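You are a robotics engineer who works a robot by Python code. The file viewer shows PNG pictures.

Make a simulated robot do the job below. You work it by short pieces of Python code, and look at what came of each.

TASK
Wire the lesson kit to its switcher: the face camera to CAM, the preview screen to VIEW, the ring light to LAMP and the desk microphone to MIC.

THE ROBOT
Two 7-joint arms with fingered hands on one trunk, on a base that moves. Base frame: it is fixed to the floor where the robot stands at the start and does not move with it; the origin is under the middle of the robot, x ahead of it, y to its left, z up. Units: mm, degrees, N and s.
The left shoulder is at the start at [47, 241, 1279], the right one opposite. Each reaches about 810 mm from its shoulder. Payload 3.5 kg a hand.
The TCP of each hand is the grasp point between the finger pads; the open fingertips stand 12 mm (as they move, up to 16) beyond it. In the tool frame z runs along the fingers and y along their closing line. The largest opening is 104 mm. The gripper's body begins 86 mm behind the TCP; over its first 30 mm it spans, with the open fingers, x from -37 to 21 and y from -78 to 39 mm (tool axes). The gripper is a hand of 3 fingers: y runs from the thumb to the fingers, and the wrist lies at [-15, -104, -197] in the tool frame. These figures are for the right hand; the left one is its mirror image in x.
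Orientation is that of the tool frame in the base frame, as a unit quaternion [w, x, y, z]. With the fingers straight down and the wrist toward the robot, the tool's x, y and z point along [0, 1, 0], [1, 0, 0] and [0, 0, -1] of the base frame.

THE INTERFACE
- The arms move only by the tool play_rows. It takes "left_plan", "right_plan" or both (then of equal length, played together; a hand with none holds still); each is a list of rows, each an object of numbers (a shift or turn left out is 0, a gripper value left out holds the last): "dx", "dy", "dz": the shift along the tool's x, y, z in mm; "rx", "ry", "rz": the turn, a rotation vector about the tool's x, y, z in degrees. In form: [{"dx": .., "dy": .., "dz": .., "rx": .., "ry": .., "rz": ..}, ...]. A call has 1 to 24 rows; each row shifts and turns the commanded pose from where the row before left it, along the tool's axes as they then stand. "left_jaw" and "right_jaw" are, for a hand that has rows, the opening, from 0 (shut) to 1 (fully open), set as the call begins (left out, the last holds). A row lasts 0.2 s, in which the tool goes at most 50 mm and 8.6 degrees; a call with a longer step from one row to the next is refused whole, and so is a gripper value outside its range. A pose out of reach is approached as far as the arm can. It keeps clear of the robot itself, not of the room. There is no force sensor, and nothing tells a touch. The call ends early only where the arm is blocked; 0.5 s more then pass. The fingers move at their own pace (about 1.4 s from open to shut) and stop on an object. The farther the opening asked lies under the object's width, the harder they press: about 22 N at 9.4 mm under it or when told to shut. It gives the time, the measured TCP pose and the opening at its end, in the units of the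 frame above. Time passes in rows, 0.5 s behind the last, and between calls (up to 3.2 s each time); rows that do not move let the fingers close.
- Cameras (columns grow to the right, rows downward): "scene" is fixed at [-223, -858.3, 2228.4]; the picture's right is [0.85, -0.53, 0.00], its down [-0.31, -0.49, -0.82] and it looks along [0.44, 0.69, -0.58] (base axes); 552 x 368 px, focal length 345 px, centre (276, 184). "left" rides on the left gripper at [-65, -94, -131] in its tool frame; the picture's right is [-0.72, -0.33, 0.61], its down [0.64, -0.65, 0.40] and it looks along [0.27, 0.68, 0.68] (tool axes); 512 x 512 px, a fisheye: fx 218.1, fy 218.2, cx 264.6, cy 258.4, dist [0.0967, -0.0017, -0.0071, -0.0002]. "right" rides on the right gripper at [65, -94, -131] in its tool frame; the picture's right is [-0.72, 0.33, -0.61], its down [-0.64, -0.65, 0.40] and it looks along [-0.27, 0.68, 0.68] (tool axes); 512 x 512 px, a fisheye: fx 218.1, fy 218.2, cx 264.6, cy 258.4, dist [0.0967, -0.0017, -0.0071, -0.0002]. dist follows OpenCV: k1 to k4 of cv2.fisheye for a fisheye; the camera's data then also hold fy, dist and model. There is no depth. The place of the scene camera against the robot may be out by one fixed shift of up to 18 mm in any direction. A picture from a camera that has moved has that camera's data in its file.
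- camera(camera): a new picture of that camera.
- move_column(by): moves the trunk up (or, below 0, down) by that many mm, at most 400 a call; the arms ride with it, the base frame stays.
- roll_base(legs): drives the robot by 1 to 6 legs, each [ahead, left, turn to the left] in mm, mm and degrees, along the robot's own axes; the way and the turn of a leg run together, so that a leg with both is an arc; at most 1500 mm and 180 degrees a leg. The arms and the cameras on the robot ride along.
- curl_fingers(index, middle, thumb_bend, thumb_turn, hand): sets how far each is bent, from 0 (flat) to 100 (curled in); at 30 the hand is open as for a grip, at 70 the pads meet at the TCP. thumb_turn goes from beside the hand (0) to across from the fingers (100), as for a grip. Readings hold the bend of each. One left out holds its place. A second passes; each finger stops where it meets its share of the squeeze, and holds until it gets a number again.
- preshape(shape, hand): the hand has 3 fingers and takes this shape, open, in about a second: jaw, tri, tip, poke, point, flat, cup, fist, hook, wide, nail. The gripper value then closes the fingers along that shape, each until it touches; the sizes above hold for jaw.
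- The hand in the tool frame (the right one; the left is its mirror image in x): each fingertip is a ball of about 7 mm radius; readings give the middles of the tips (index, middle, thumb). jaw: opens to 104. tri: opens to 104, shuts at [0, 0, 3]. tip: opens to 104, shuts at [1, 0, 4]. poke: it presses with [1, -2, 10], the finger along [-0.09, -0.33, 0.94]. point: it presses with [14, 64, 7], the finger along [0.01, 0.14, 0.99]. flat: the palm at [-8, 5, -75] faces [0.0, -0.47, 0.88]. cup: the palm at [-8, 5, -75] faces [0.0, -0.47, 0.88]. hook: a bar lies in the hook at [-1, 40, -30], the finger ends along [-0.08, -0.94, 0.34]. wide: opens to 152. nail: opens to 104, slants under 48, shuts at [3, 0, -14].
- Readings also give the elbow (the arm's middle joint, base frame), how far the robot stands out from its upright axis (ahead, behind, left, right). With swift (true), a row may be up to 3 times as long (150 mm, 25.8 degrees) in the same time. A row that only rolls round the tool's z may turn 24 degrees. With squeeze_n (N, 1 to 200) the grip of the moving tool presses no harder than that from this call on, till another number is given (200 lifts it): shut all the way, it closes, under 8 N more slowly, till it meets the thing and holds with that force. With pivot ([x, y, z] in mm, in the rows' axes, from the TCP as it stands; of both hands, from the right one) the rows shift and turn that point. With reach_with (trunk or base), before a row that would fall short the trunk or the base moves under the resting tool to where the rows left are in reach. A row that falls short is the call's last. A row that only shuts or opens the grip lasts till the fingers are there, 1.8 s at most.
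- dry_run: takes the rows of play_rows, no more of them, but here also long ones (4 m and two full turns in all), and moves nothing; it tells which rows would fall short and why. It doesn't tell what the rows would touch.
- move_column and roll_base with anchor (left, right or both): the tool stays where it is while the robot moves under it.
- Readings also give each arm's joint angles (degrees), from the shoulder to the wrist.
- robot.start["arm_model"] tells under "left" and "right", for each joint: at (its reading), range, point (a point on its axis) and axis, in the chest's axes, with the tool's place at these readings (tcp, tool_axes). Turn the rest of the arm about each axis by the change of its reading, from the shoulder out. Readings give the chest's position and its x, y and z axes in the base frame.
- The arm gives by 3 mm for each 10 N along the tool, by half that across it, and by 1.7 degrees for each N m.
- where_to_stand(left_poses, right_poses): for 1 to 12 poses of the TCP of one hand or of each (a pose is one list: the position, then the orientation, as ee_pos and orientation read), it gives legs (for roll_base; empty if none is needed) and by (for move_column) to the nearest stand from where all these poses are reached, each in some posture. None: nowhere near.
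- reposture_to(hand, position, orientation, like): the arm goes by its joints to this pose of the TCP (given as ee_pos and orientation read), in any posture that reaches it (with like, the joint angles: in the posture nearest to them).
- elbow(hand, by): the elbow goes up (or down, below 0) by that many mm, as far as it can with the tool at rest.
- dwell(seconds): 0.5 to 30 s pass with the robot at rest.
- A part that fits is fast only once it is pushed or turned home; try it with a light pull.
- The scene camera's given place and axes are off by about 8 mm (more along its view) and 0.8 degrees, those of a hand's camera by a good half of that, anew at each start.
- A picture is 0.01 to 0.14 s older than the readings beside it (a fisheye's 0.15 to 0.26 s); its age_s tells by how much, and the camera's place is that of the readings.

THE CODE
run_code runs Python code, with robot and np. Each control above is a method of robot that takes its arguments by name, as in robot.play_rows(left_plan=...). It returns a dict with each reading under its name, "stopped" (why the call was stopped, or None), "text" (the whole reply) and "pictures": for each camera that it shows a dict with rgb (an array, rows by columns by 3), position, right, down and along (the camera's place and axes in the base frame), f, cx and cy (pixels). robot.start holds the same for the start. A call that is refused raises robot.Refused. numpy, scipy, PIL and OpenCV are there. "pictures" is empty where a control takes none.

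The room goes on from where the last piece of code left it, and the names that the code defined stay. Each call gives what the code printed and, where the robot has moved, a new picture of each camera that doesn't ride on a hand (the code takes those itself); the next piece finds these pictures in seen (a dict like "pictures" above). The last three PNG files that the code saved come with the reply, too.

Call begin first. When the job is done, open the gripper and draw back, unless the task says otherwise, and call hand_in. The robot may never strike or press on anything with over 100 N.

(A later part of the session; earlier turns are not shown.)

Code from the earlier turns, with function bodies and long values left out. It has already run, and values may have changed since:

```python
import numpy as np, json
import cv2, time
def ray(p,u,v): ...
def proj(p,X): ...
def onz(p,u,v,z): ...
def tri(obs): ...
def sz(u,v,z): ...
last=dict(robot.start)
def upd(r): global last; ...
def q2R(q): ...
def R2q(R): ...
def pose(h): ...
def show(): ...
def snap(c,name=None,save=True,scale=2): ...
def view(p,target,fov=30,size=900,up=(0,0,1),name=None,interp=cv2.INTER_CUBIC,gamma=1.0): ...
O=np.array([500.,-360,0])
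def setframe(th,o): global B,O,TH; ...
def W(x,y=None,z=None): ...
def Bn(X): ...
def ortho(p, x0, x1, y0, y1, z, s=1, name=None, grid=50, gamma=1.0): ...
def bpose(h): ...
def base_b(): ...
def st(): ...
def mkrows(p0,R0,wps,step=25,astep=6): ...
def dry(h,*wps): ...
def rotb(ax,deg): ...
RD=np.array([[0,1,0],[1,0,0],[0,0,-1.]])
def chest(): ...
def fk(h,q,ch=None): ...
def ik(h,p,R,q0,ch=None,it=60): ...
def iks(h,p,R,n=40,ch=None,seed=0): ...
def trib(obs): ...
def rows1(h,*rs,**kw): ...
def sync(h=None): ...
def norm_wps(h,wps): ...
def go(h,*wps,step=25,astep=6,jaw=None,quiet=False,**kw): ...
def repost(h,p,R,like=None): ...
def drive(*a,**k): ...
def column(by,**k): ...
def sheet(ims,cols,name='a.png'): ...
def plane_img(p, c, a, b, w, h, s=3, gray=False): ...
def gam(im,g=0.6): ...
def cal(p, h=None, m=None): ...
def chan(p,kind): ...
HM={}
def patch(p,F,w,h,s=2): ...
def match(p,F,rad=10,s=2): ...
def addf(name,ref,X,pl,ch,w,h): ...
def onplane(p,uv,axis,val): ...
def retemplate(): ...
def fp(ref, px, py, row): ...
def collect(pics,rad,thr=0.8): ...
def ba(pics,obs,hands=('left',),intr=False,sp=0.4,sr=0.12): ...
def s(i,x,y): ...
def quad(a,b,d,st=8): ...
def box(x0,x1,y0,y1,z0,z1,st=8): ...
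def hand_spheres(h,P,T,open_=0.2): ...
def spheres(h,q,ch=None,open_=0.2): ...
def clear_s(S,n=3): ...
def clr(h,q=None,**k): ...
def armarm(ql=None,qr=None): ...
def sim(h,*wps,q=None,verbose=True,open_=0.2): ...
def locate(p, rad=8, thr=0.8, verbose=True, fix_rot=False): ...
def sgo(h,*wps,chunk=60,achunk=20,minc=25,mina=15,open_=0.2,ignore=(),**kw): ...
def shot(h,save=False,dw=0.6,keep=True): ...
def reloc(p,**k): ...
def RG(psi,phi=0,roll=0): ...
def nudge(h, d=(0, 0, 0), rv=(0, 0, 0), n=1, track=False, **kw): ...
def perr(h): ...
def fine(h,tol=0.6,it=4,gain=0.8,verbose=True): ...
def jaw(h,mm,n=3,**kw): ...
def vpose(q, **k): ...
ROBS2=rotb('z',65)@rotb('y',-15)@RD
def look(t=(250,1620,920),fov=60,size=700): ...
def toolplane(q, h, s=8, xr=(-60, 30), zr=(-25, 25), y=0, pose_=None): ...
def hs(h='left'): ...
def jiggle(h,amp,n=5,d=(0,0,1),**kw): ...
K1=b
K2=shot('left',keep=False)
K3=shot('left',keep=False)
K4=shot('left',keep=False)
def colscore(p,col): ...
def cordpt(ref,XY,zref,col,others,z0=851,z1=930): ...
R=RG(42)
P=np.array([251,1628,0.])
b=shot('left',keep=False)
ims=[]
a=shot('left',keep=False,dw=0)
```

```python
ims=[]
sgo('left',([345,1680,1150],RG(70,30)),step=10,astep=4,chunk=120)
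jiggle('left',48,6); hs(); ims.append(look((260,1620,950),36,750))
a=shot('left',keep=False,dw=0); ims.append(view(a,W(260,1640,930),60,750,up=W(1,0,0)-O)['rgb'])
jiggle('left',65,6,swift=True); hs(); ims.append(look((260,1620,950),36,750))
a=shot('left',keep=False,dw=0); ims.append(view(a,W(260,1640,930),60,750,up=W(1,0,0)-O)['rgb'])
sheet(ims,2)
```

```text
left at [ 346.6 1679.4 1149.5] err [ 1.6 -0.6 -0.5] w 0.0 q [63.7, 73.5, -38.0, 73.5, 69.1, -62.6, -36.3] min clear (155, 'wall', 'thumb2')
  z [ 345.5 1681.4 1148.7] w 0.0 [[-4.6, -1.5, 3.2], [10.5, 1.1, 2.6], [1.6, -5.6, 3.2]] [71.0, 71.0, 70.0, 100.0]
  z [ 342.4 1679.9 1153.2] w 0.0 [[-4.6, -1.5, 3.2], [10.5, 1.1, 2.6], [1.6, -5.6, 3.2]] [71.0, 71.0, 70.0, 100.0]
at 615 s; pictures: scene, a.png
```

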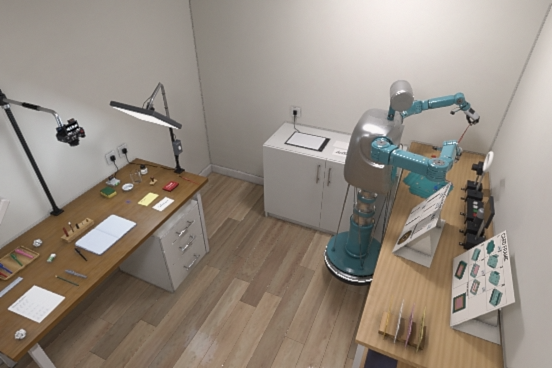

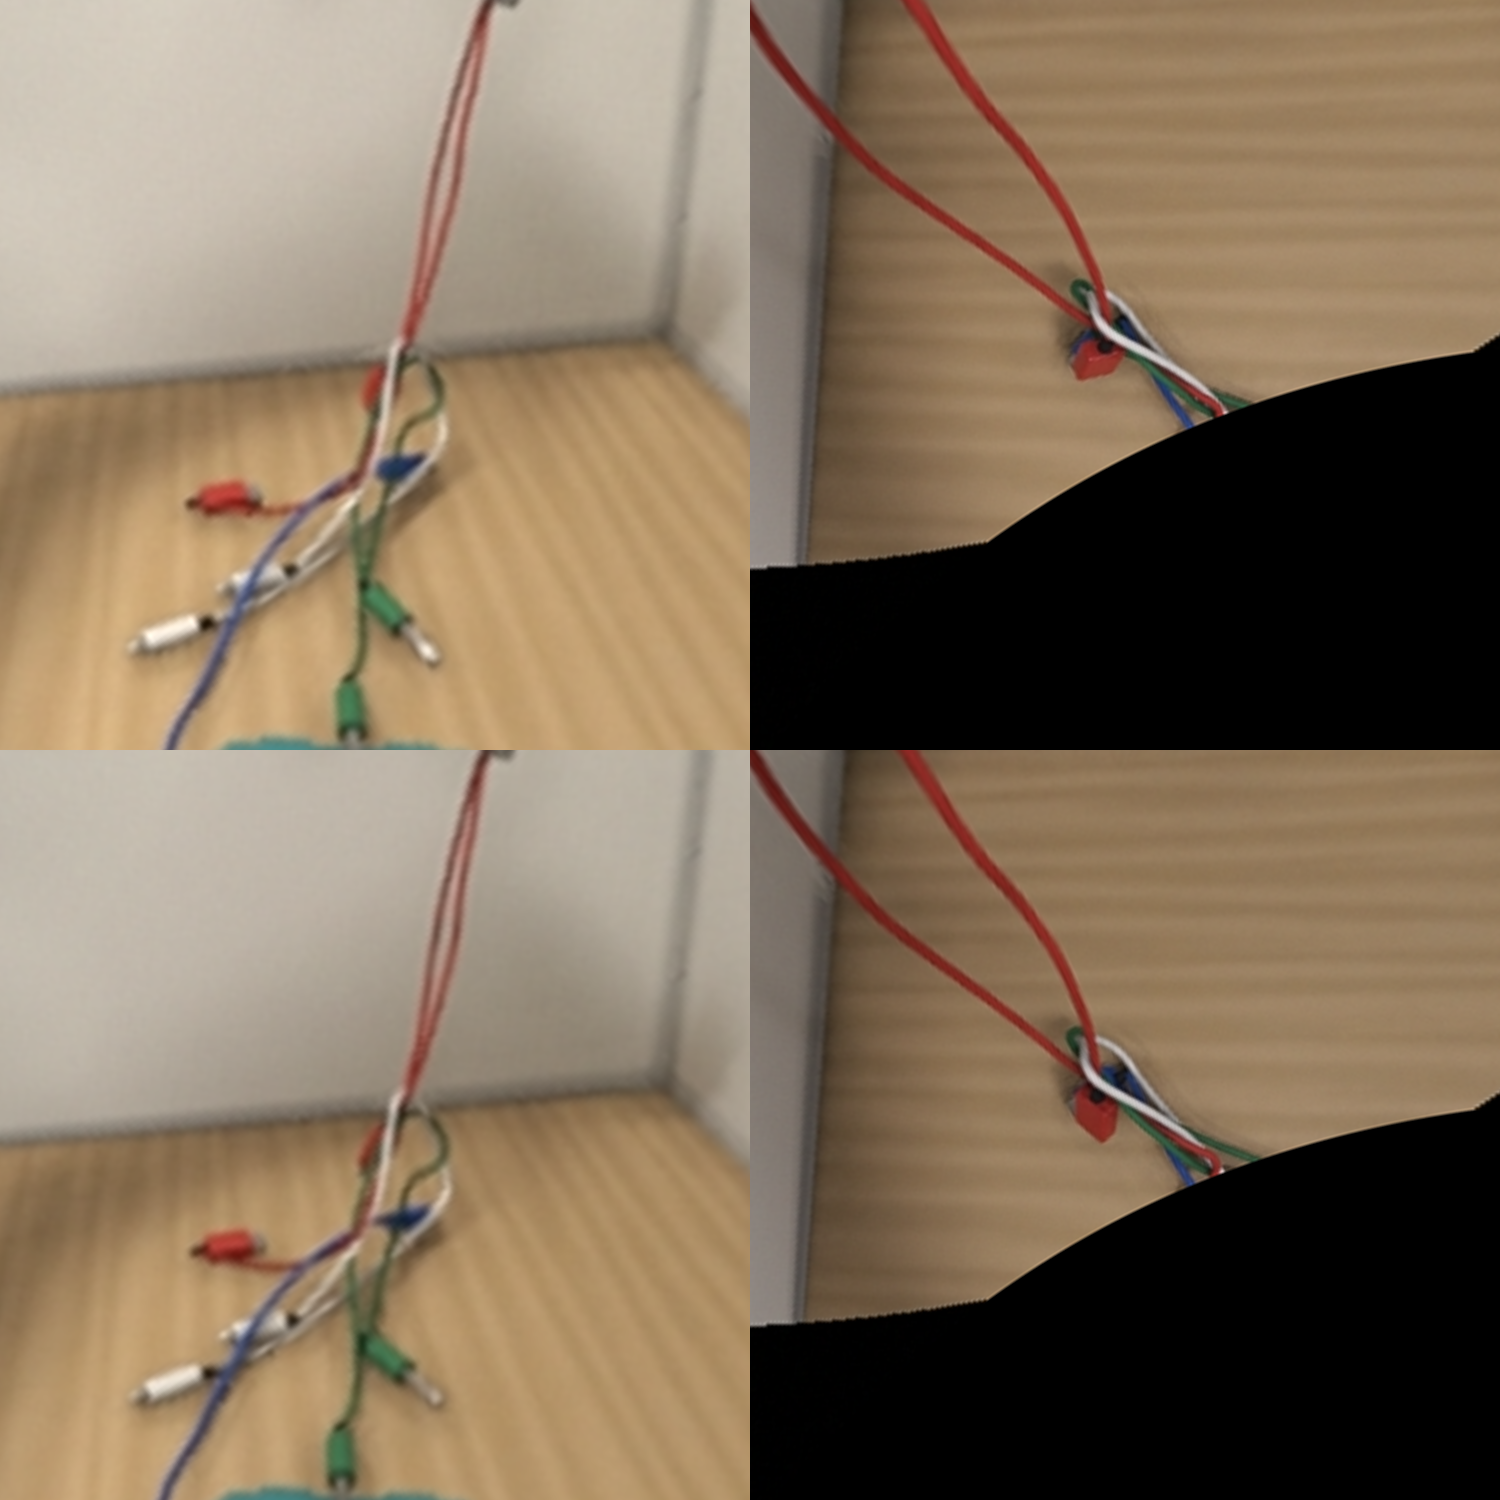

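```python
w=[([270,1250,1050],rotb('z',70)@rotb('y',-25)@RD),([270,1330,1010],rotb('z',75)@rotb('y',-35)@RD)]
sim('right',*w)
sgo('right',*w,chunk=70)
r=shot('right',keep=False,save=True)
view(r,W(240,1620,910),32,1000,name='a.png')
```

```text
[ 270. 1250. 1050.] ok q [83, 6, -94, 87, 54, -25, 29] margin 29 clear (60, 'card', 'fore') arms (295, 'upper', 'cam')
[ 270. 1330. 1010.] ok q [78, -8, -102, 65, 57, -2, 23] margin 15 clear (47, 'card', 'fore') arms (282, 'cam', 'knuckle')
right at [ 266.1 1251.6 1048.8] err [-3.9  1.6 -1.2] [-0.1 -0.2 -0.2] w 16.0 q [81.5, 6.3, -92.4, 87.9, 51.7, -26.8, 29.0]
right at [ 269.2 1329.7 1008.5] err [-0.8 -0.3 -1.5] w 16.0 q [77.3, -7.6, -101.1, 65.2, 57.4, -3.5, 20.8] min clear (46, 'card', 'fore')
at 620 s; pictures: scene, right.png, a.png
```

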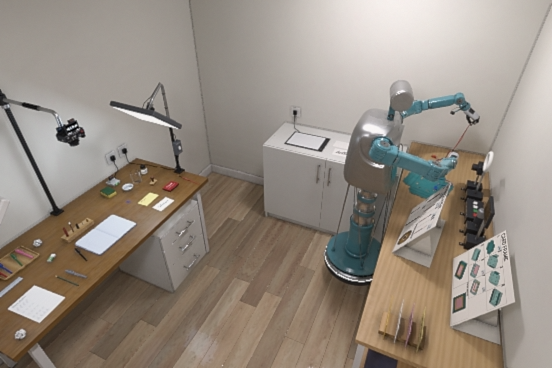

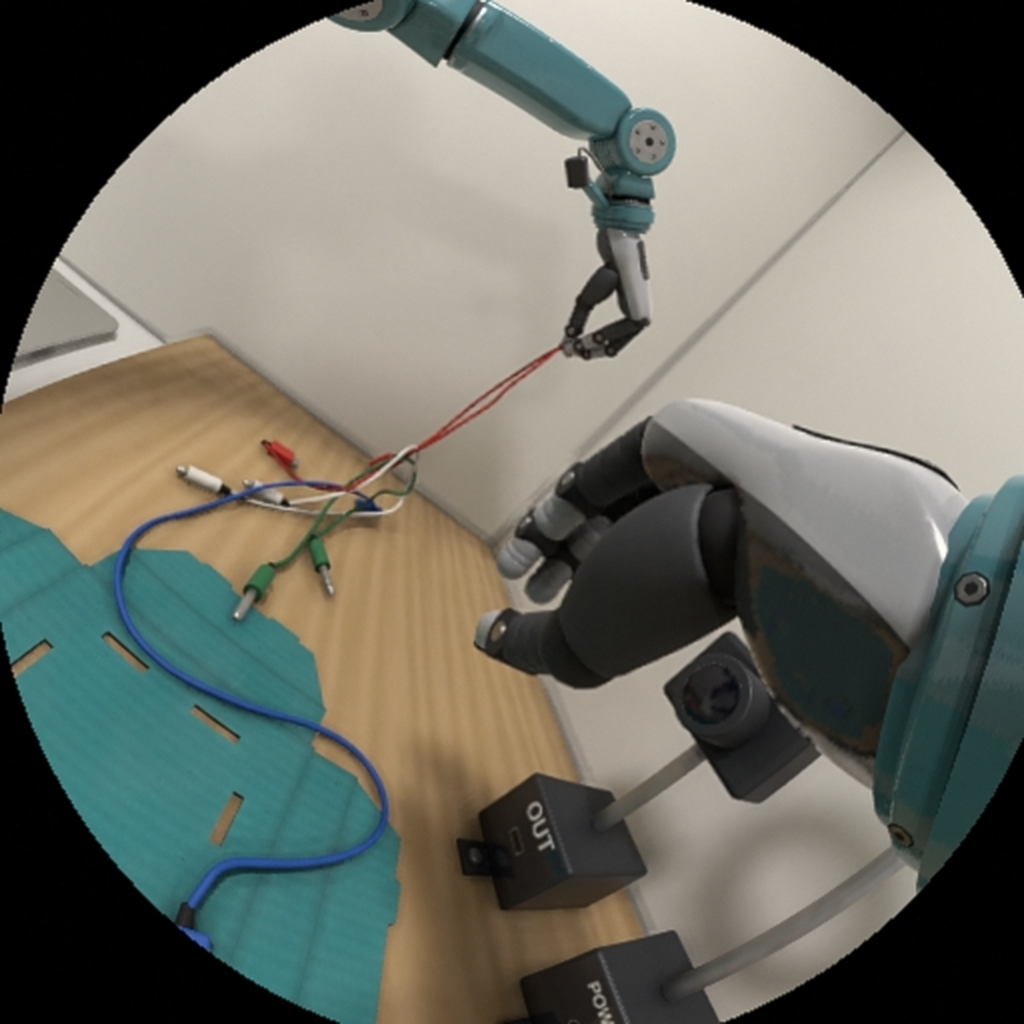

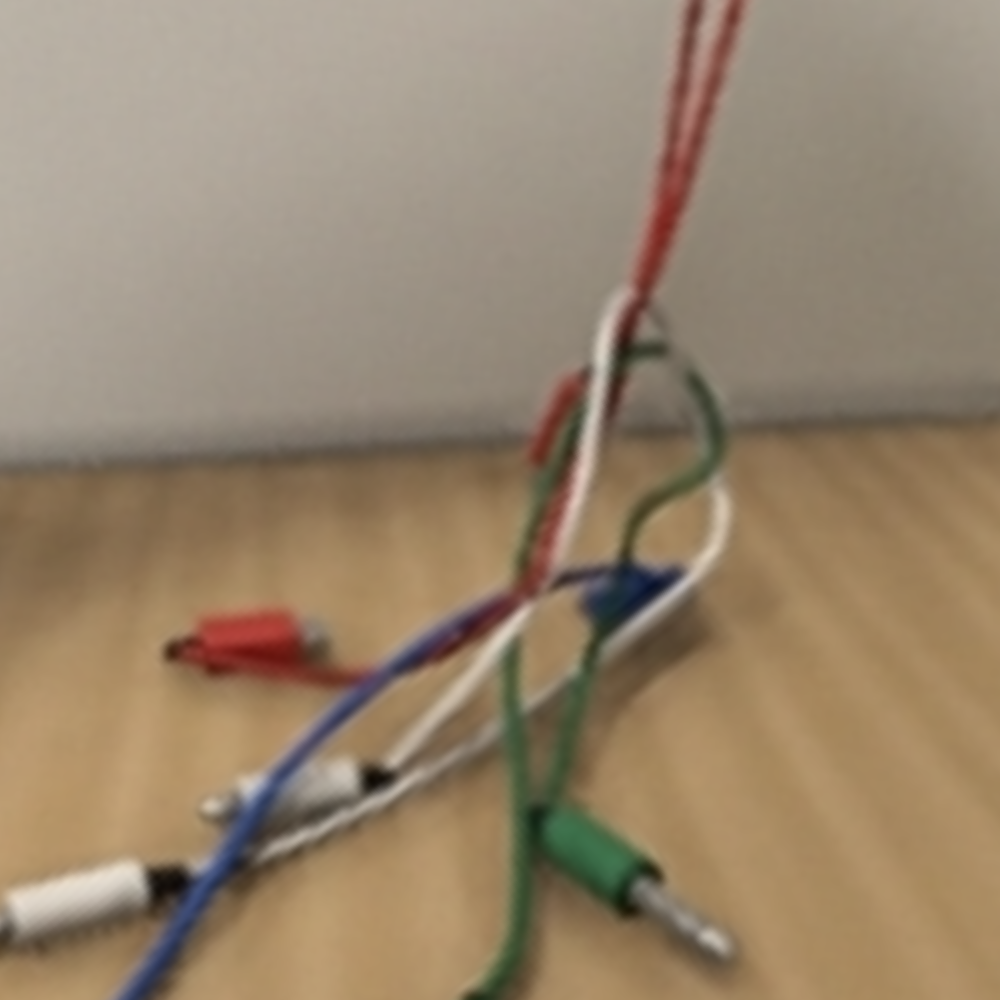

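```python
jaw('right',30)
w=[([270,1230,1020],rotb('z',50)@rotb('y',-10)@RD),([260,1160,950],rotb('z',20)@RD)]
sim('right',*w)
sgo('right',*w,chunk=70)
r=shot('right',keep=False,save=True)
ortho(r,140,300,1150,1330,862,6,'a.png',20)
```

```text
[ 270. 1230. 1020.] ok q [70, -1, -78, 87, 37, -61, 38] margin 22 clear (50, 'card', 'fore') arms (258, 'upper', 'cam')
[ 260. 1160.  950.] ok q [62, 1, -80, 91, 24, -82, 65] margin 24 clear (53, 'card', 'upper') arms (261, 'upper', 'cam')
right at [ 259.9 1159.9  949.6] err [-0.1 -0.1 -0.4] w 30.3 q [64.9, 1.6, -82.8, 91.4, 26.6, -81.1, 67.3] min clear (51, 'card', 'upper')
at 626 s; pictures: scene, right.png, a.png
```

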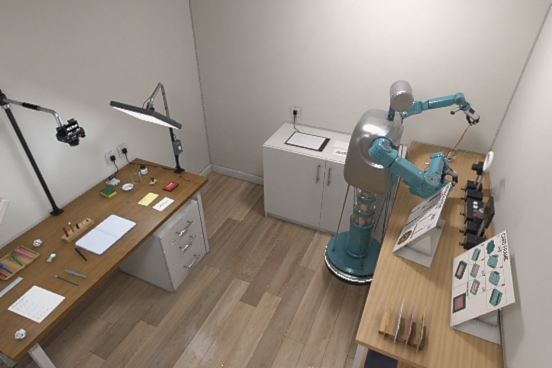

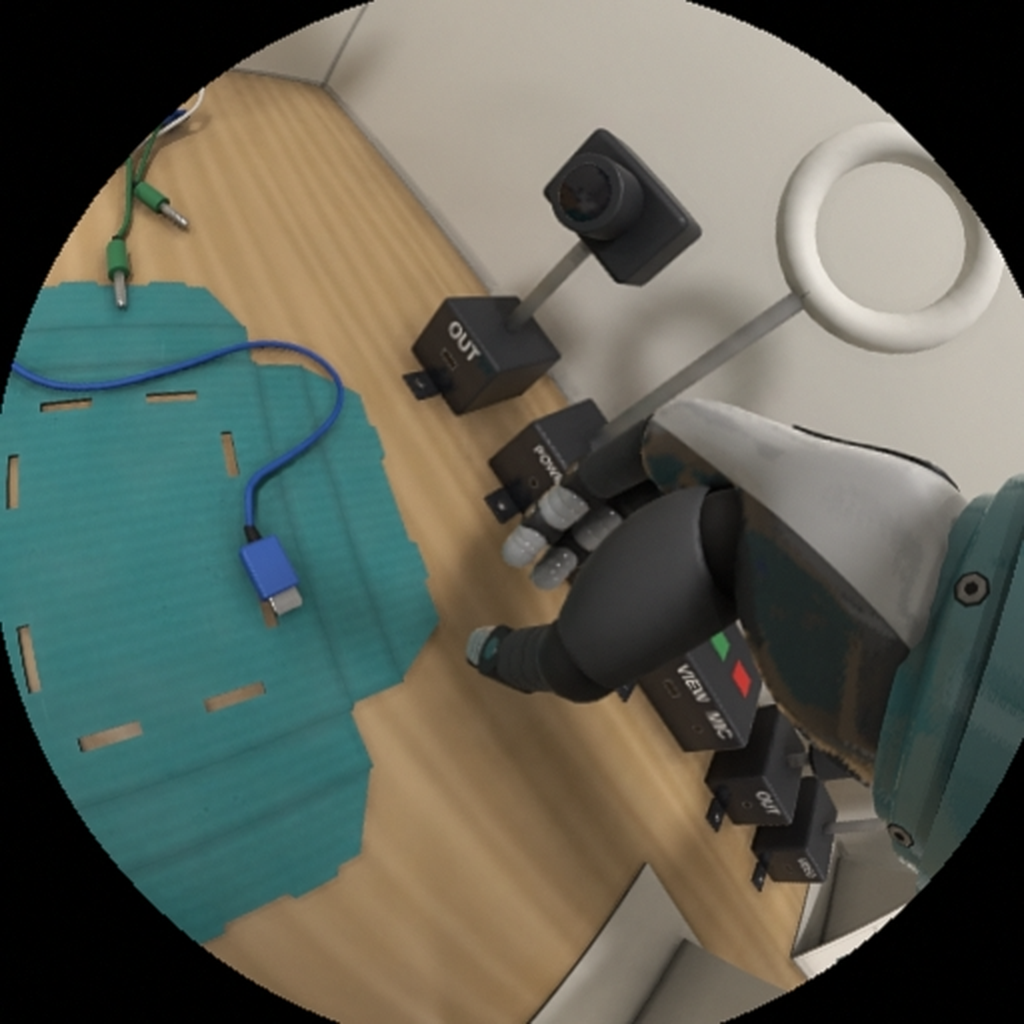

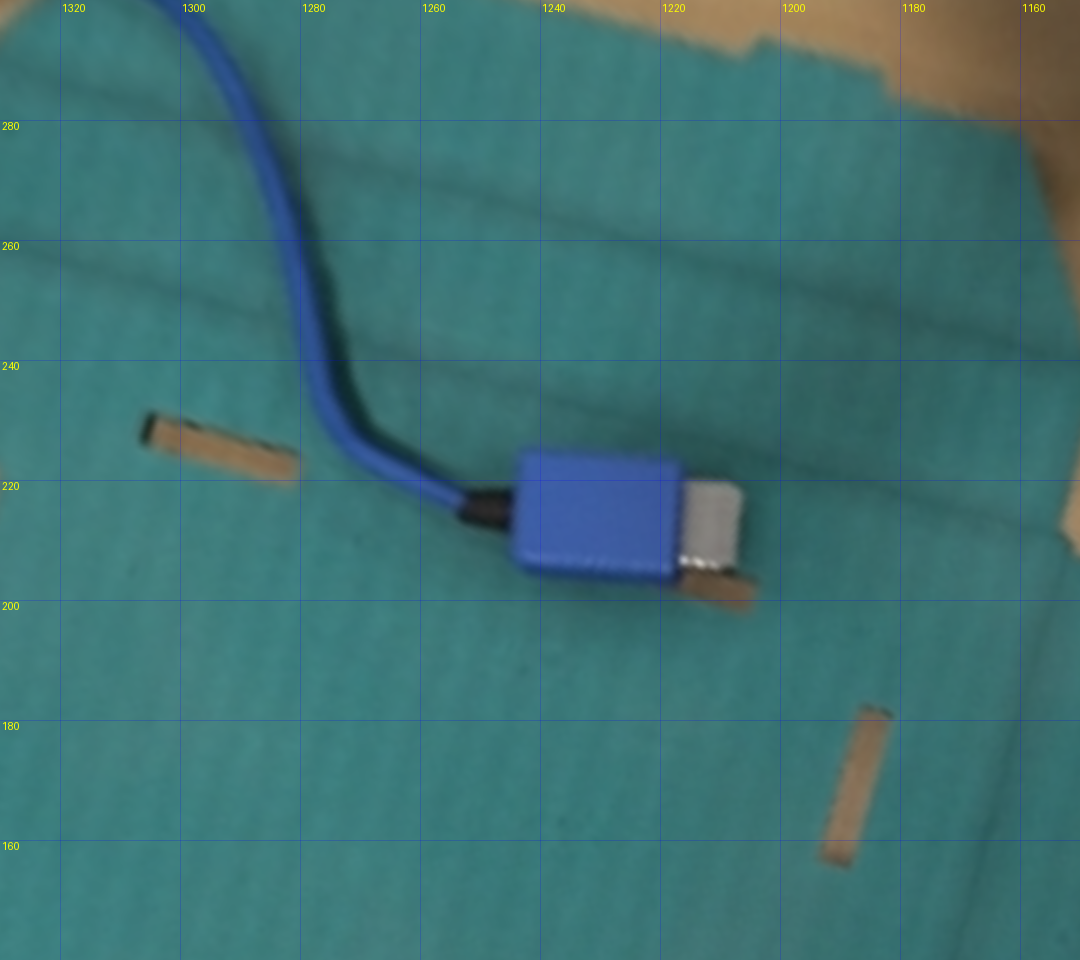

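```python
R=rotb('z',-3)@RD; P=np.array([215,1233,0.])
print(Bn(last['right_elbow']))
sim('right',(P+[0,0,920],R),(P+[0,0,864],R))
for m,q,e in iks('right',P+[0,0,864],R,30)[:6]: print('  ',round(m),q,e,clr('right',q)[:2])
```

```text
[ 125.1  834.8 1133.1]
[ 215. 1233.  920.] ok q [58, -21, -86, 70, 15, -94, 89] margin 2 clear (60, 'card', 'upper') arms (202, 'upper', 'wrist')
[ 215. 1233.  864.] FAIL q [54, -21, -90, 61, 12, -85, 91] margin 2 clear (20, 'table', 'finger') arms (217, 'upper', 'wrist')
at 626 s; pictures: none, as the robot has not moved
```

```python
R=rotb('z',-3)@rotb('x',30)@RD; P=np.array([215,1231,0.])-np.r_[R[:2,2]*3.5,0]
sim('right',(P+[0,0,920],R),(P+[0,0,864],R))
for m,q,e in iks('right',P+[0,0,864],R,30)[:4]: print('  ',round(m),q,e,clr('right',q)[:2])
```

```text
[ 214.9 1229.3  920. ] ok q [46, -1, -80, 93, 4, -73, 102] margin 22 clear (52, 'card', 'upper') arms (255, 'upper', 'cam')
[ 214.9 1229.3  864. ] ok q [43, -2, -83, 84, -1, -64, 104] margin 21 clear (18, 'table', 'finger') arms (272, 'upper', 'cam')
   21 [ 56.9  -2.  -99.4  84.3   7.3 -63.4 121.3] [  95.6  850.8 1091.5] [(18, 'table', 'finger'), (58, 'card', 'upper')]
   21 [  58.    -2.2 -100.7   84.3    7.9  -63.3  122.6] [  98.7  851.6 1095.6] [(18, 'table', 'finger'), (58, 'card', 'upper')]
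   2 [  7.6 -21.  -40.2  84.3 -22.7 -54.8  55.7] [-103.   936.8 1004.8] [(18, 'table', 'finger'), (131, 'boxes', 'knuckle')]
   2 [  7.6 -21.  -40.3  84.3 -22.7 -54.8  55.7] [-103.   936.8 1004.8] [(18, 'table', 'finger'), (131, 'boxes', 'knuckle')]
at 626 s; pictures: none, as the robot has not moved
```

```python
upd(robot.preshape(shape='tip',hand='right')); jaw('right',34,n=5)
sgo('right',(P+[0,0,920],R),(P+[0,0,885],R),ignore=('table',)); fine('right',tol=1.2,it=2)
go('right',(P+[0,0,863],R),step=5); hs('right')
ims=[toolplane(shot('right',keep=False),'right',xr=(-45,45))]
jaw('right',0,n=7,squeeze_n=15); hs('right')
go('right',(P+[0,0,900],R),step=8); hs('right')
ims.append(toolplane(shot('right',keep=False),'right',xr=(-45,45)))
sheet(ims,2)
```

```text
right at [ 213.7 1228.3  884.1] err [-1.2 -1.  -0.9] w 33.7 q [43.7, -1.2, -82.3, 88.0, 0.0, -67.6, 103.5] min clear (56, 'card', 'upper')
fine right [ 213.7 1228.3  884.1] res [-1.2 -1.  -0.9] [-0.1 -0.2 -0.1] its 0
right at [ 214.  1228.7  865.3] err [-0.9 -0.6  2.3] [ 0.3 -0.2 -0.1] w 33.5 q [43.0, -1.5, -83.6, 84.5, -1.1, -64.3, 105.0]
  z [ 214.  1228.7  865.3] w 33.5 [[-0.3, 23.4, 4.4], [-9.2, -4.1, -47.7], [0.1, -24.2, 3.3]] [57.0, 93.0, 57.0, 100.0]
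  z [ 213.3 1229.4  864.9] w 13.7 [[0.9, 10.9, 3.7], [-8.9, -2.2, -54.0], [2.1, -16.2, 2.9]] [66.0, 97.0, 63.0, 100.0]
right at [ 215.5 1230.5  899.3] err [ 0.6  1.3 -0.7] [-0.1 -0.2 -0.1] w 13.2 q [44.7, -1.5, -81.2, 89.8, 1.4, -69.9, 102.4]
  z [ 215.5 1230.5  899.3] w 13.2 [[-0.6, 11.6, 3.4], [-9.5, -2.2, -58.6], [-0.4, -18.0, 3.3]] [65.0, 100.0, 64.0, 100.0]
at 639 s; pictures: scene, a.png
```

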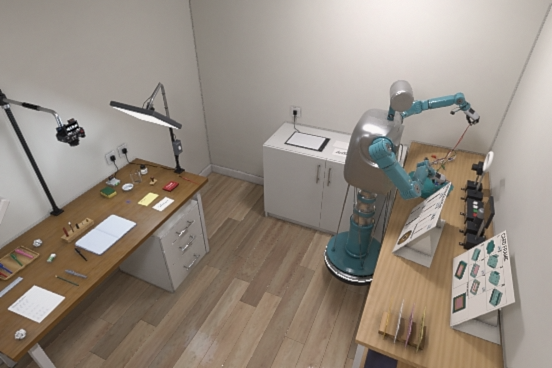

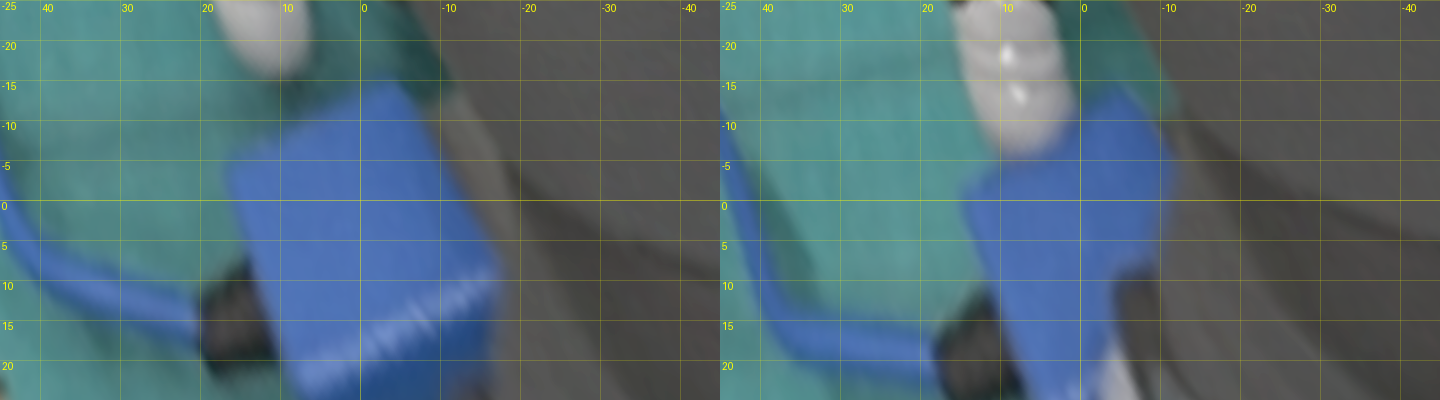

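```python
Rq=rotb('z',45)@rotb('x',25)@rotb('y',-15)@RD
w=[([215,1180,1050],rotb('z',25)@rotb('x',28)@RD),([210,1100,1180],Rq),([200,1050,1250],Rq),([200,1000,1300],Rq),([200,960,1350],Rq)]
sim('right',*w)
ims=[]
def look2():
    ims.append(look((230,1580,930),36,750))
    a=shot('left',keep=False,dw=0); ims.append(view(a,W(260,1640,930),60,750,up=W(1,0,0)-O)['rgb'])
sgo('right',*w[:2],step=12,astep=4,chunk=80); hs('right'); look2()
sgo('right',w[2],step=10,astep=4,chunk=80); hs('right'); look2()
sheet(ims,2)
```

```text
[ 215. 1180. 1050.] ok q [65, 12, -71, 109, 42, -69, 72] margin 35 clear (46, 'card', 'upper') arms (250, 'upper', 'cam')
[ 210. 1100. 1180.] ok q [74, 29, -59, 123, 63, -65, 55] margin 21 clear (47, 'card', 'upper') arms (264, 'upper', 'cam')
[ 200. 1050. 1250.] ok q [81, 36, -50, 125, 78, -70, 53] margin 19 clear (80, 'card', 'upper') arms (337, 'upper', 'cam')
[ 200. 1000. 1300.] ok q [85, 42, -43, 122, 91, -74, 47] margin 22 clear (117, 'card', 'upper') arms (397, 'upper', 'cam')
[ 200.  960. 1350.] ok q [91, 45, -38, 115, 100, -80, 42] margin 29 clear (143, 'card', 'upper') arms (436, 'upper', 'finger')
right at [ 209.2 1101.7 1179. ] err [-0.8  1.7 -1. ] w 12.6 q [75.3, 29.5, -59.8, 123.1, 63.6, -64.5, 56.1] min clear (46, 'card', 'upper')
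  z [ 209.2 1101.7 1179. ] w 12.6 [[0.4, 13.5, 3.1], [-9.5, -2.2, -58.6], [1.1, -17.1, 3.7]] [65.0, 100.0, 64.0, 100.0]
right at [ 199.1 1051.3 1248.8] err [-0.9  1.3 -1.2] w 12.6 q [82.0, 36.4, -50.7, 124.9, 78.4, -69.5, 53.4] min clear (87, 'card', 'upper')
  z [ 199.1 1051.3 1248.8] w 12.6 [[0.4, 13.5, 3.1], [-9.5, -2.2, -58.6], [1.1, -17.1, 3.7]] [65.0, 100.0, 64.0, 100.0]
at 651 s; pictures: scene, a.png
```

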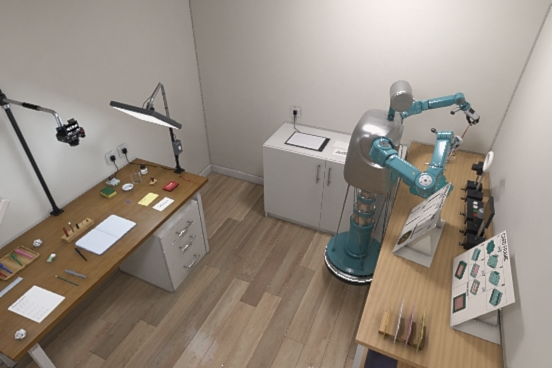

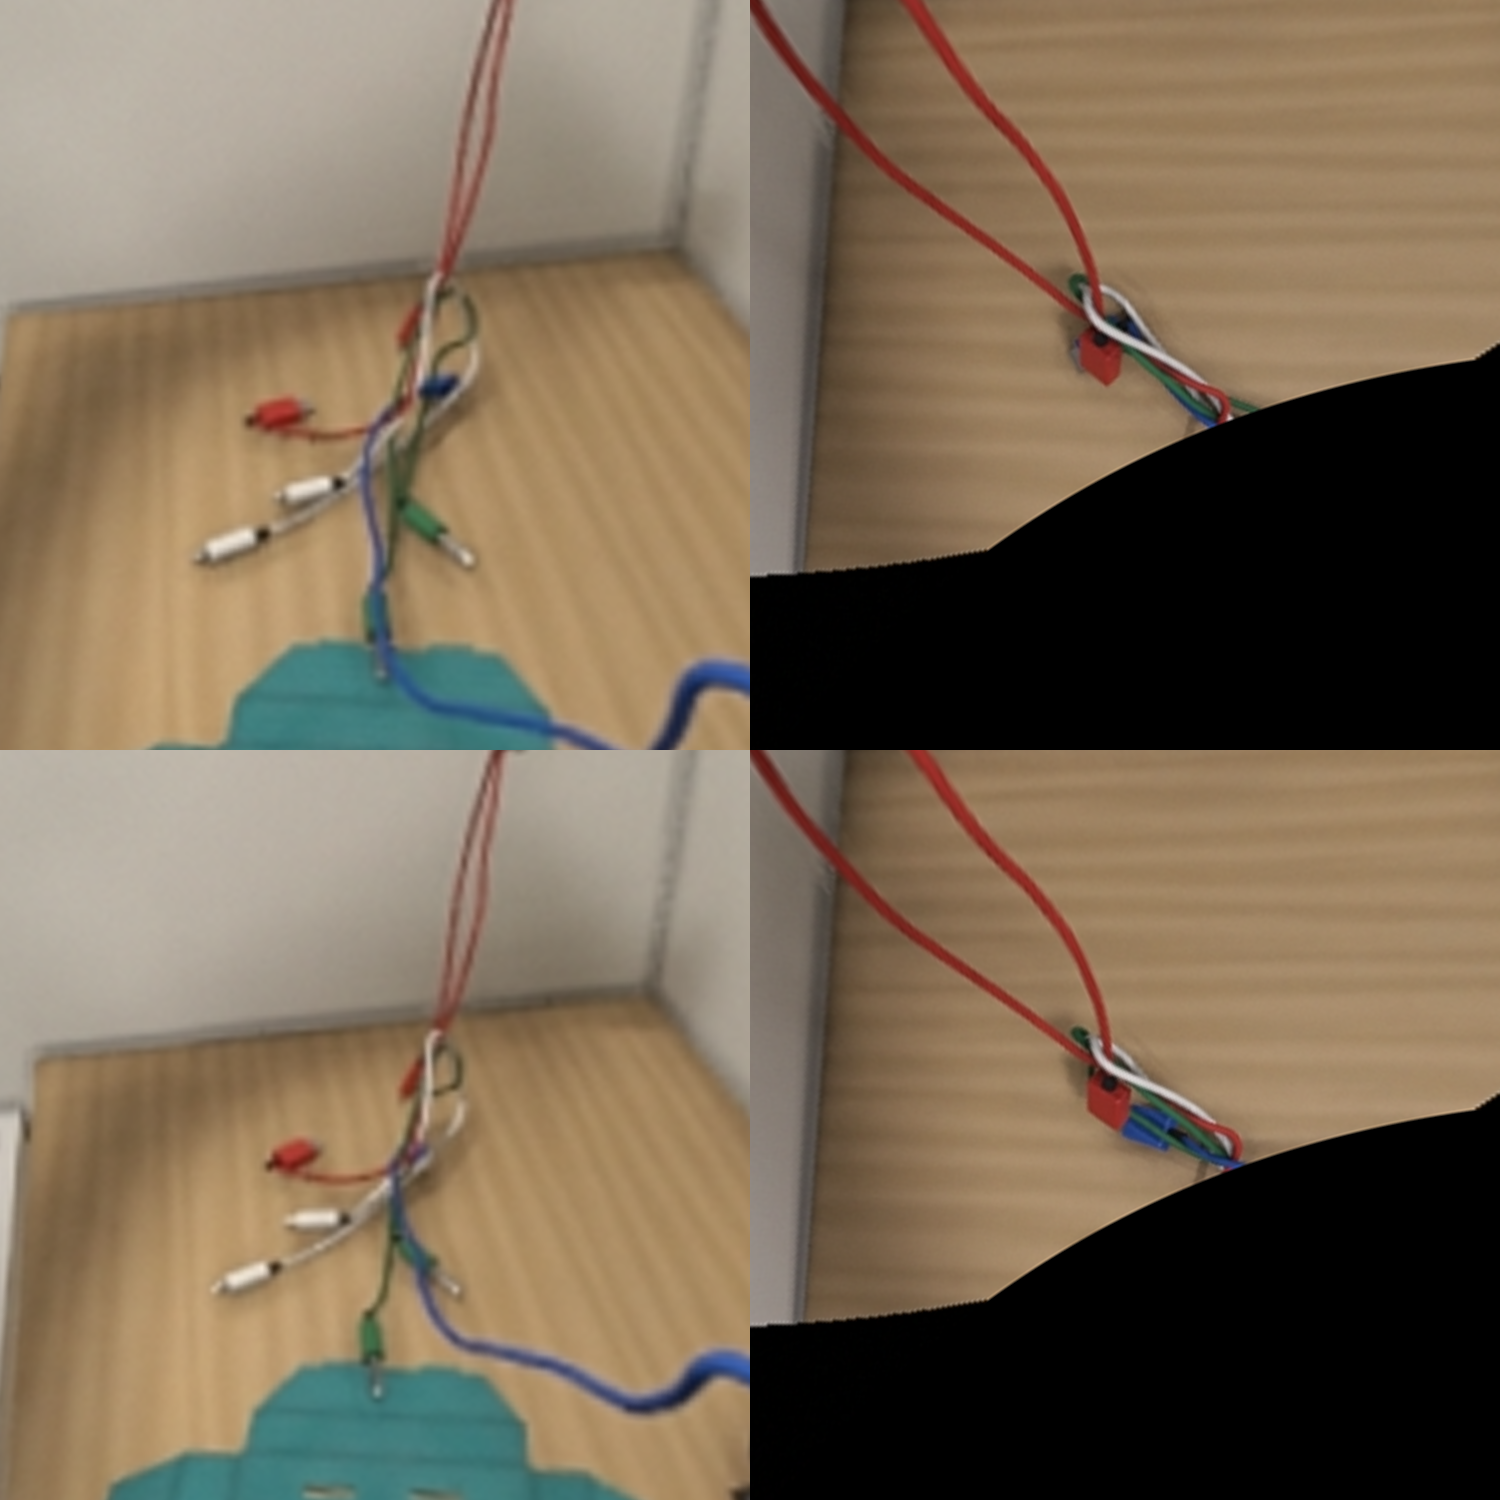

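```python
ims=[]
sgo('right',([195,1020,1275],Rq),step=8,astep=4,chunk=80); hs('right'); look2()
sgo('right',([190,990,1300],Rq),step=8,astep=4,chunk=80); hs('right'); look2()
sheet(ims,2)
```

```text
right at [ 194.6 1020.  1274. ] err [-0.4 -0.  -1. ] w 12.6 q [83.7, 40.8, -46.2, 125.2, 85.7, -71.4, 50.7] min clear (119, 'card', 'upper')
  z [ 194.6 1020.  1274. ] w 12.6 [[0.4, 13.5, 3.1], [-9.5, -2.2, -58.6], [1.1, -17.1, 3.7]] [65.0, 100.0, 64.0, 100.0]
right at [ 191.5  989.2 1299.6] err [ 1.5 -0.8 -0.4] w 12.6 q [85.2, 44.7, -41.9, 123.9, 92.7, -73.8, 47.4] min clear (133, 'card', 'upper')
  z [ 191.5  989.2 1299.6] w 12.6 [[0.4, 13.5, 3.1], [-9.5, -2.2, -58.6], [1.1, -17.1, 3.7]] [65.0, 100.0, 64.0, 100.0]
at 657 s; pictures: scene, a.png
```

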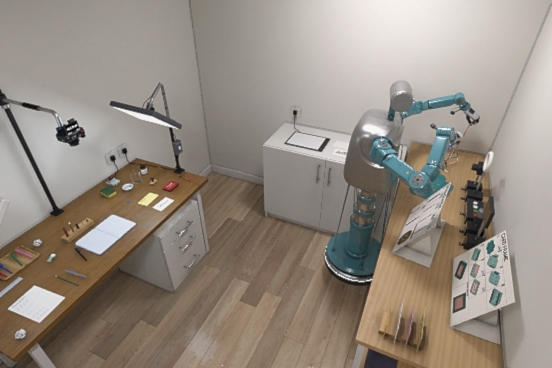

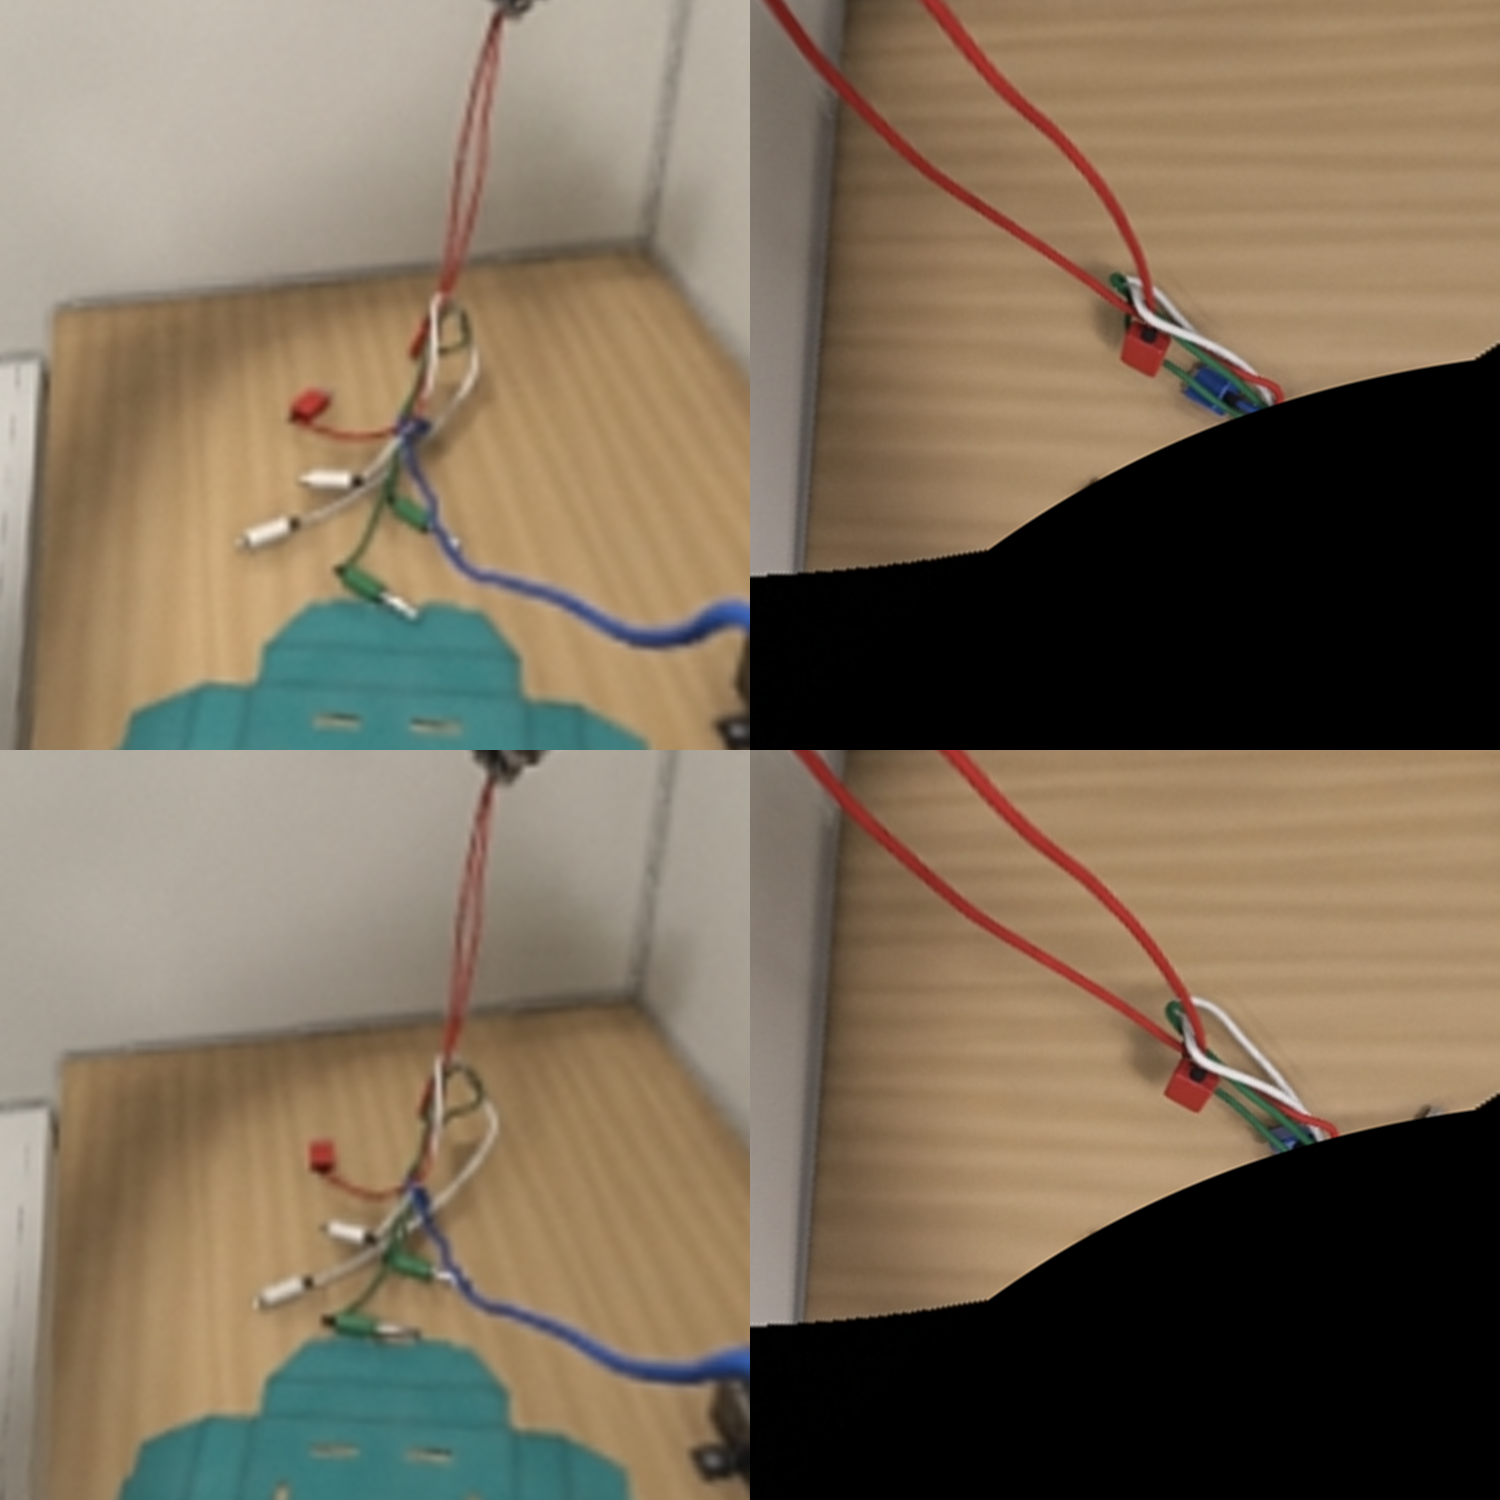

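```python
ims=[]
sgo('right',([185,960,1320],Rq),step=8,astep=4,chunk=80); jiggle('right',35,5,d=(0,-0.8,0.6)); hs('right'); look2()
sgo('right',([180,925,1340],Rq),step=8,astep=4,chunk=80); jiggle('right',35,5,d=(0,-0.8,0.6)); hs('right'); look2()
sheet(ims,2)
```

```text
right at [ 181.4  960.4 1319.4] err [-3.6  0.4 -0.6] [ 0.2 -0.1 -0.4] w 12.8 q [86.3, 48.6, -37.8, 122.7, 99.0, -76.3, 44.4]
right at [ 181.4  960.4 1319.4] err [-3.6  0.4 -0.6] w 12.8 q [86.3, 48.6, -37.8, 122.7, 99.0, -76.3, 44.4] min clear (147, 'card', 'upper')
  z [ 181.6  960.5 1321.3] w 14.5 [[0.4, 13.5, 3.1], [-9.5, -2.2, -58.6], [2.3, -16.5, 2.9]] [65.0, 100.0, 63.0, 100.0]
right at [ 180.   925.3 1340.4] err [-0.   0.3  0.4] w 14.4 q [87.3, 52.8, -34.4, 119.7, 105.5, -79.0, 39.8] min clear (164, 'card', 'upper')
  z [ 177.5  924.2 1340.1] w 12.7 [[0.2, 11.5, 4.1], [-9.5, -2.2, -58.6], [1.3, -17.5, 2.8]] [65.0, 100.0, 63.0, 100.0]
at 669 s; pictures: scene, a.png
```

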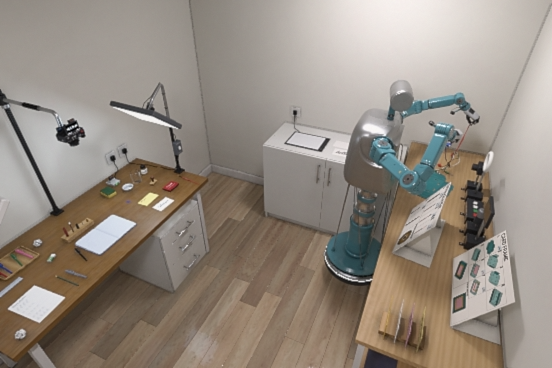

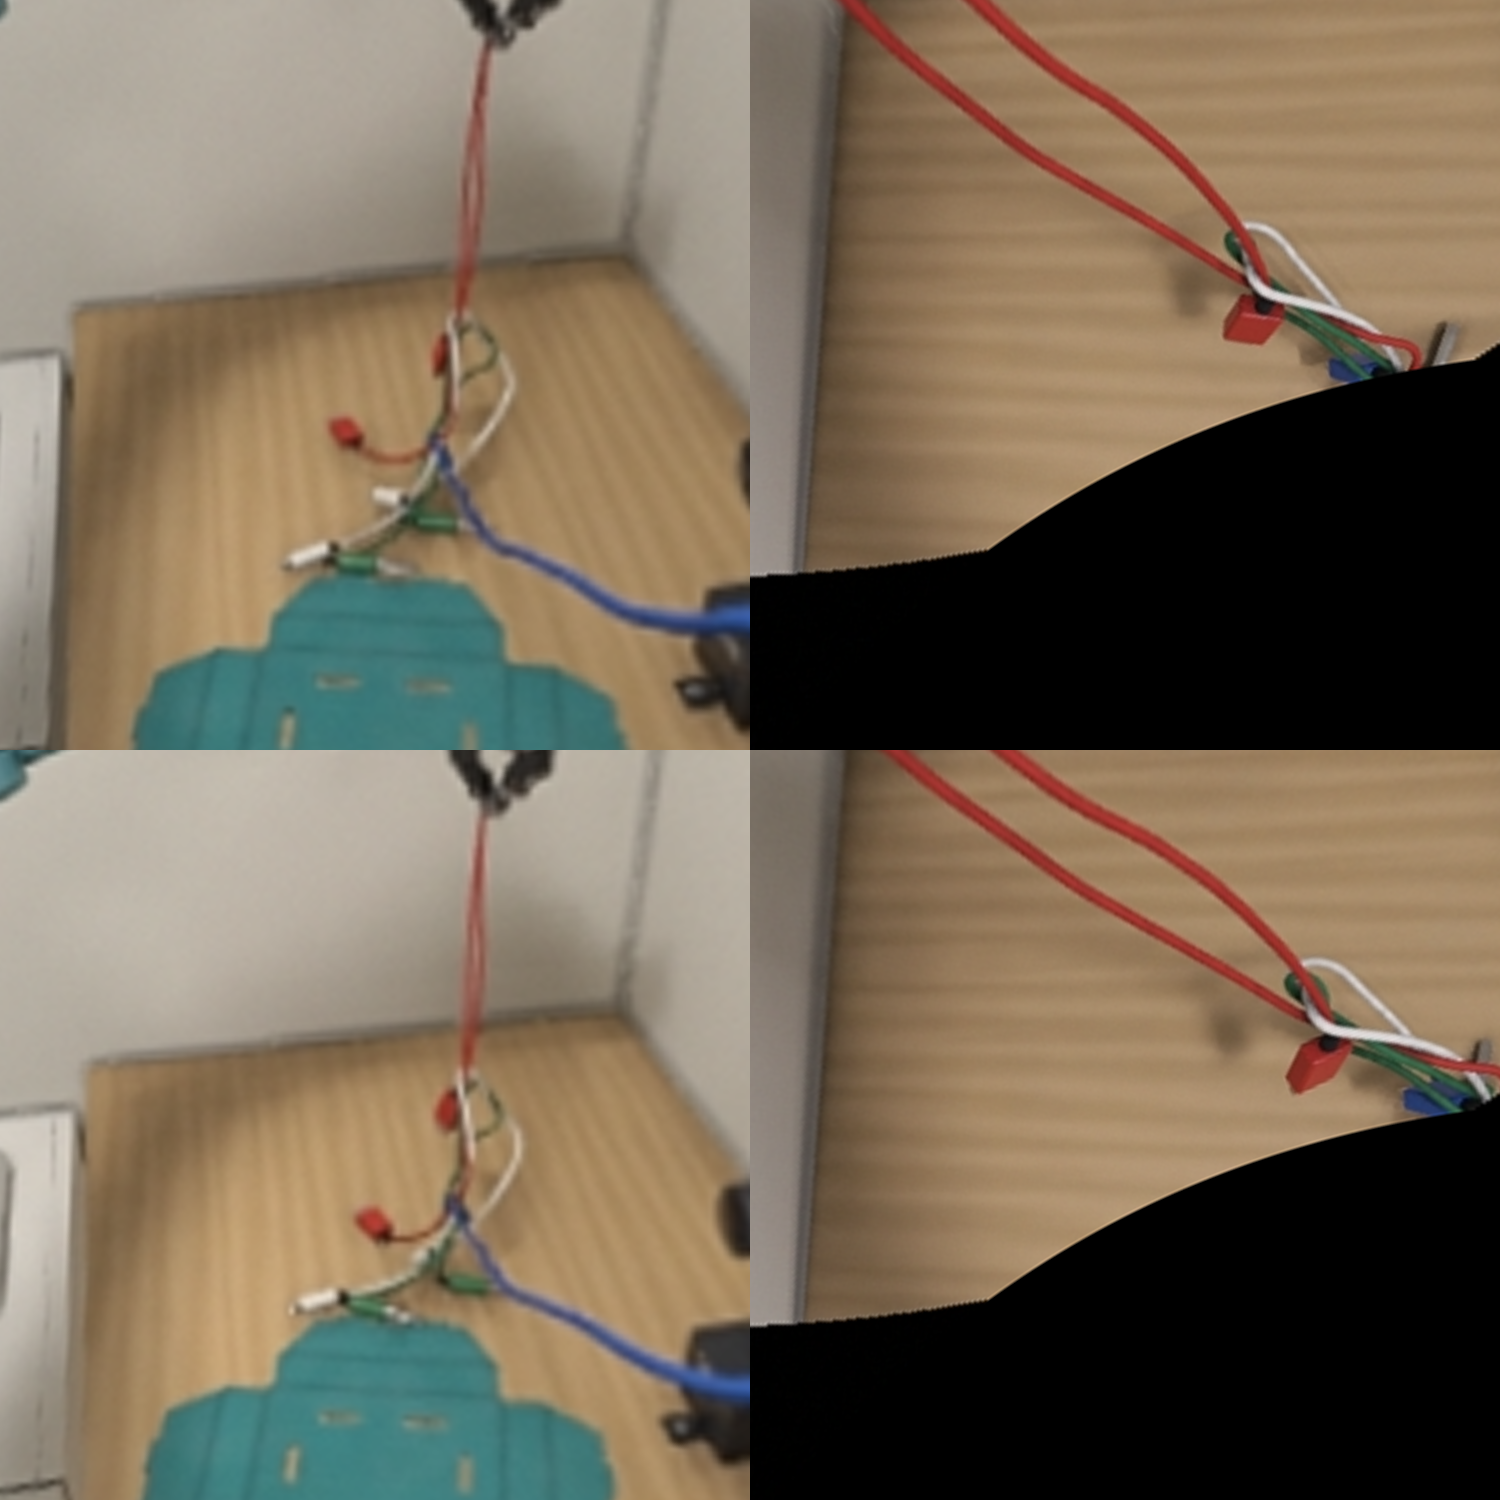

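```python
ims=[]
sim('left',([290,1740,1100],RG(85,30)))
sgo('left',([290,1740,1100],RG(85,30)),step=8,astep=4,chunk=120)
Rq2=rotb('z',50)@rotb('x',25)@rotb('y',-15)@RD
sim('right',([165,860,1370],Rq2),([160,800,1390],Rq2))
sgo('right',([165,870,1365],Rq2),step=8,astep=4,chunk=80); jiggle('left',40,5); hs('right')
ims.append(look((230,1500,960),36,750)); a=shot('left',keep=False,dw=0); ims.append(view(a,W(250,1520,960),60,750,up=W(1,0,0)-O)['rgb'])
sgo('right',([160,820,1385],Rq2),step=8,astep=4,chunk=80); jiggle('left',40,5); hs('right')
ims.append(look((230,1500,960),36,750)); a=shot('left',keep=False,dw=0); ims.append(view(a,W(250,1520,960),60,750,up=W(1,0,0)-O)['rgb'])
sheet(ims,2)
```

```text
[ 290. 1740. 1100.] ok q [49, 84, -39, 77, 67, -51, -19] margin 63 clear (98, 'wall', 'finger') arms (470, 'upper', 'finger')
left at [ 290.5 1742.2 1100.5] err [0.5 2.2 0.5] w 0.0 q [49.1, 83.0, -38.5, 76.0, 66.8, -51.9, -20.3] min clear (97, 'wall', 'finger')
[ 165.  860. 1370.] ok q [87, 59, -28, 111, 118, -87, 27] margin 28 clear (175, 'card', 'upper') arms (474, 'upper', 'upper')
[ 160.  800. 1390.] ok q [89, 63, -25, 102, 124, -94, 20] margin 21 clear (194, 'card', 'upper') arms (476, 'upper', 'upper')
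right at [ 162.9  869.5 1363.6] err [-2.1 -0.5 -1.4] w 12.6 q [86.5, 57.9, -28.3, 112.6, 117.3, -85.5, 28.1] min clear (180, 'card', 'upper')
  z [ 164.1  871.  1363.6] w 12.6 [[-0.5, 12.5, 4.0], [-9.5, -2.2, -58.6], [0.9, -16.7, 2.5]] [65.0, 100.0, 63.0, 100.0]
right at [ 159.6  819.  1384.1] err [-0.4 -1.  -0.9] w 12.8 q [87.4, 61.5, -24.8, 105.6, 122.0, -92.1, 22.4] min clear (195, 'card', 'upper')
  z [ 158.5  818.6 1385.8] w 12.8 [[-0.5, 12.5, 4.0], [-9.5, -2.2, -58.6], [0.9, -16.7, 2.5]] [65.0, 100.0, 64.0, 100.0]
at 683 s; pictures: scene, a.png
```

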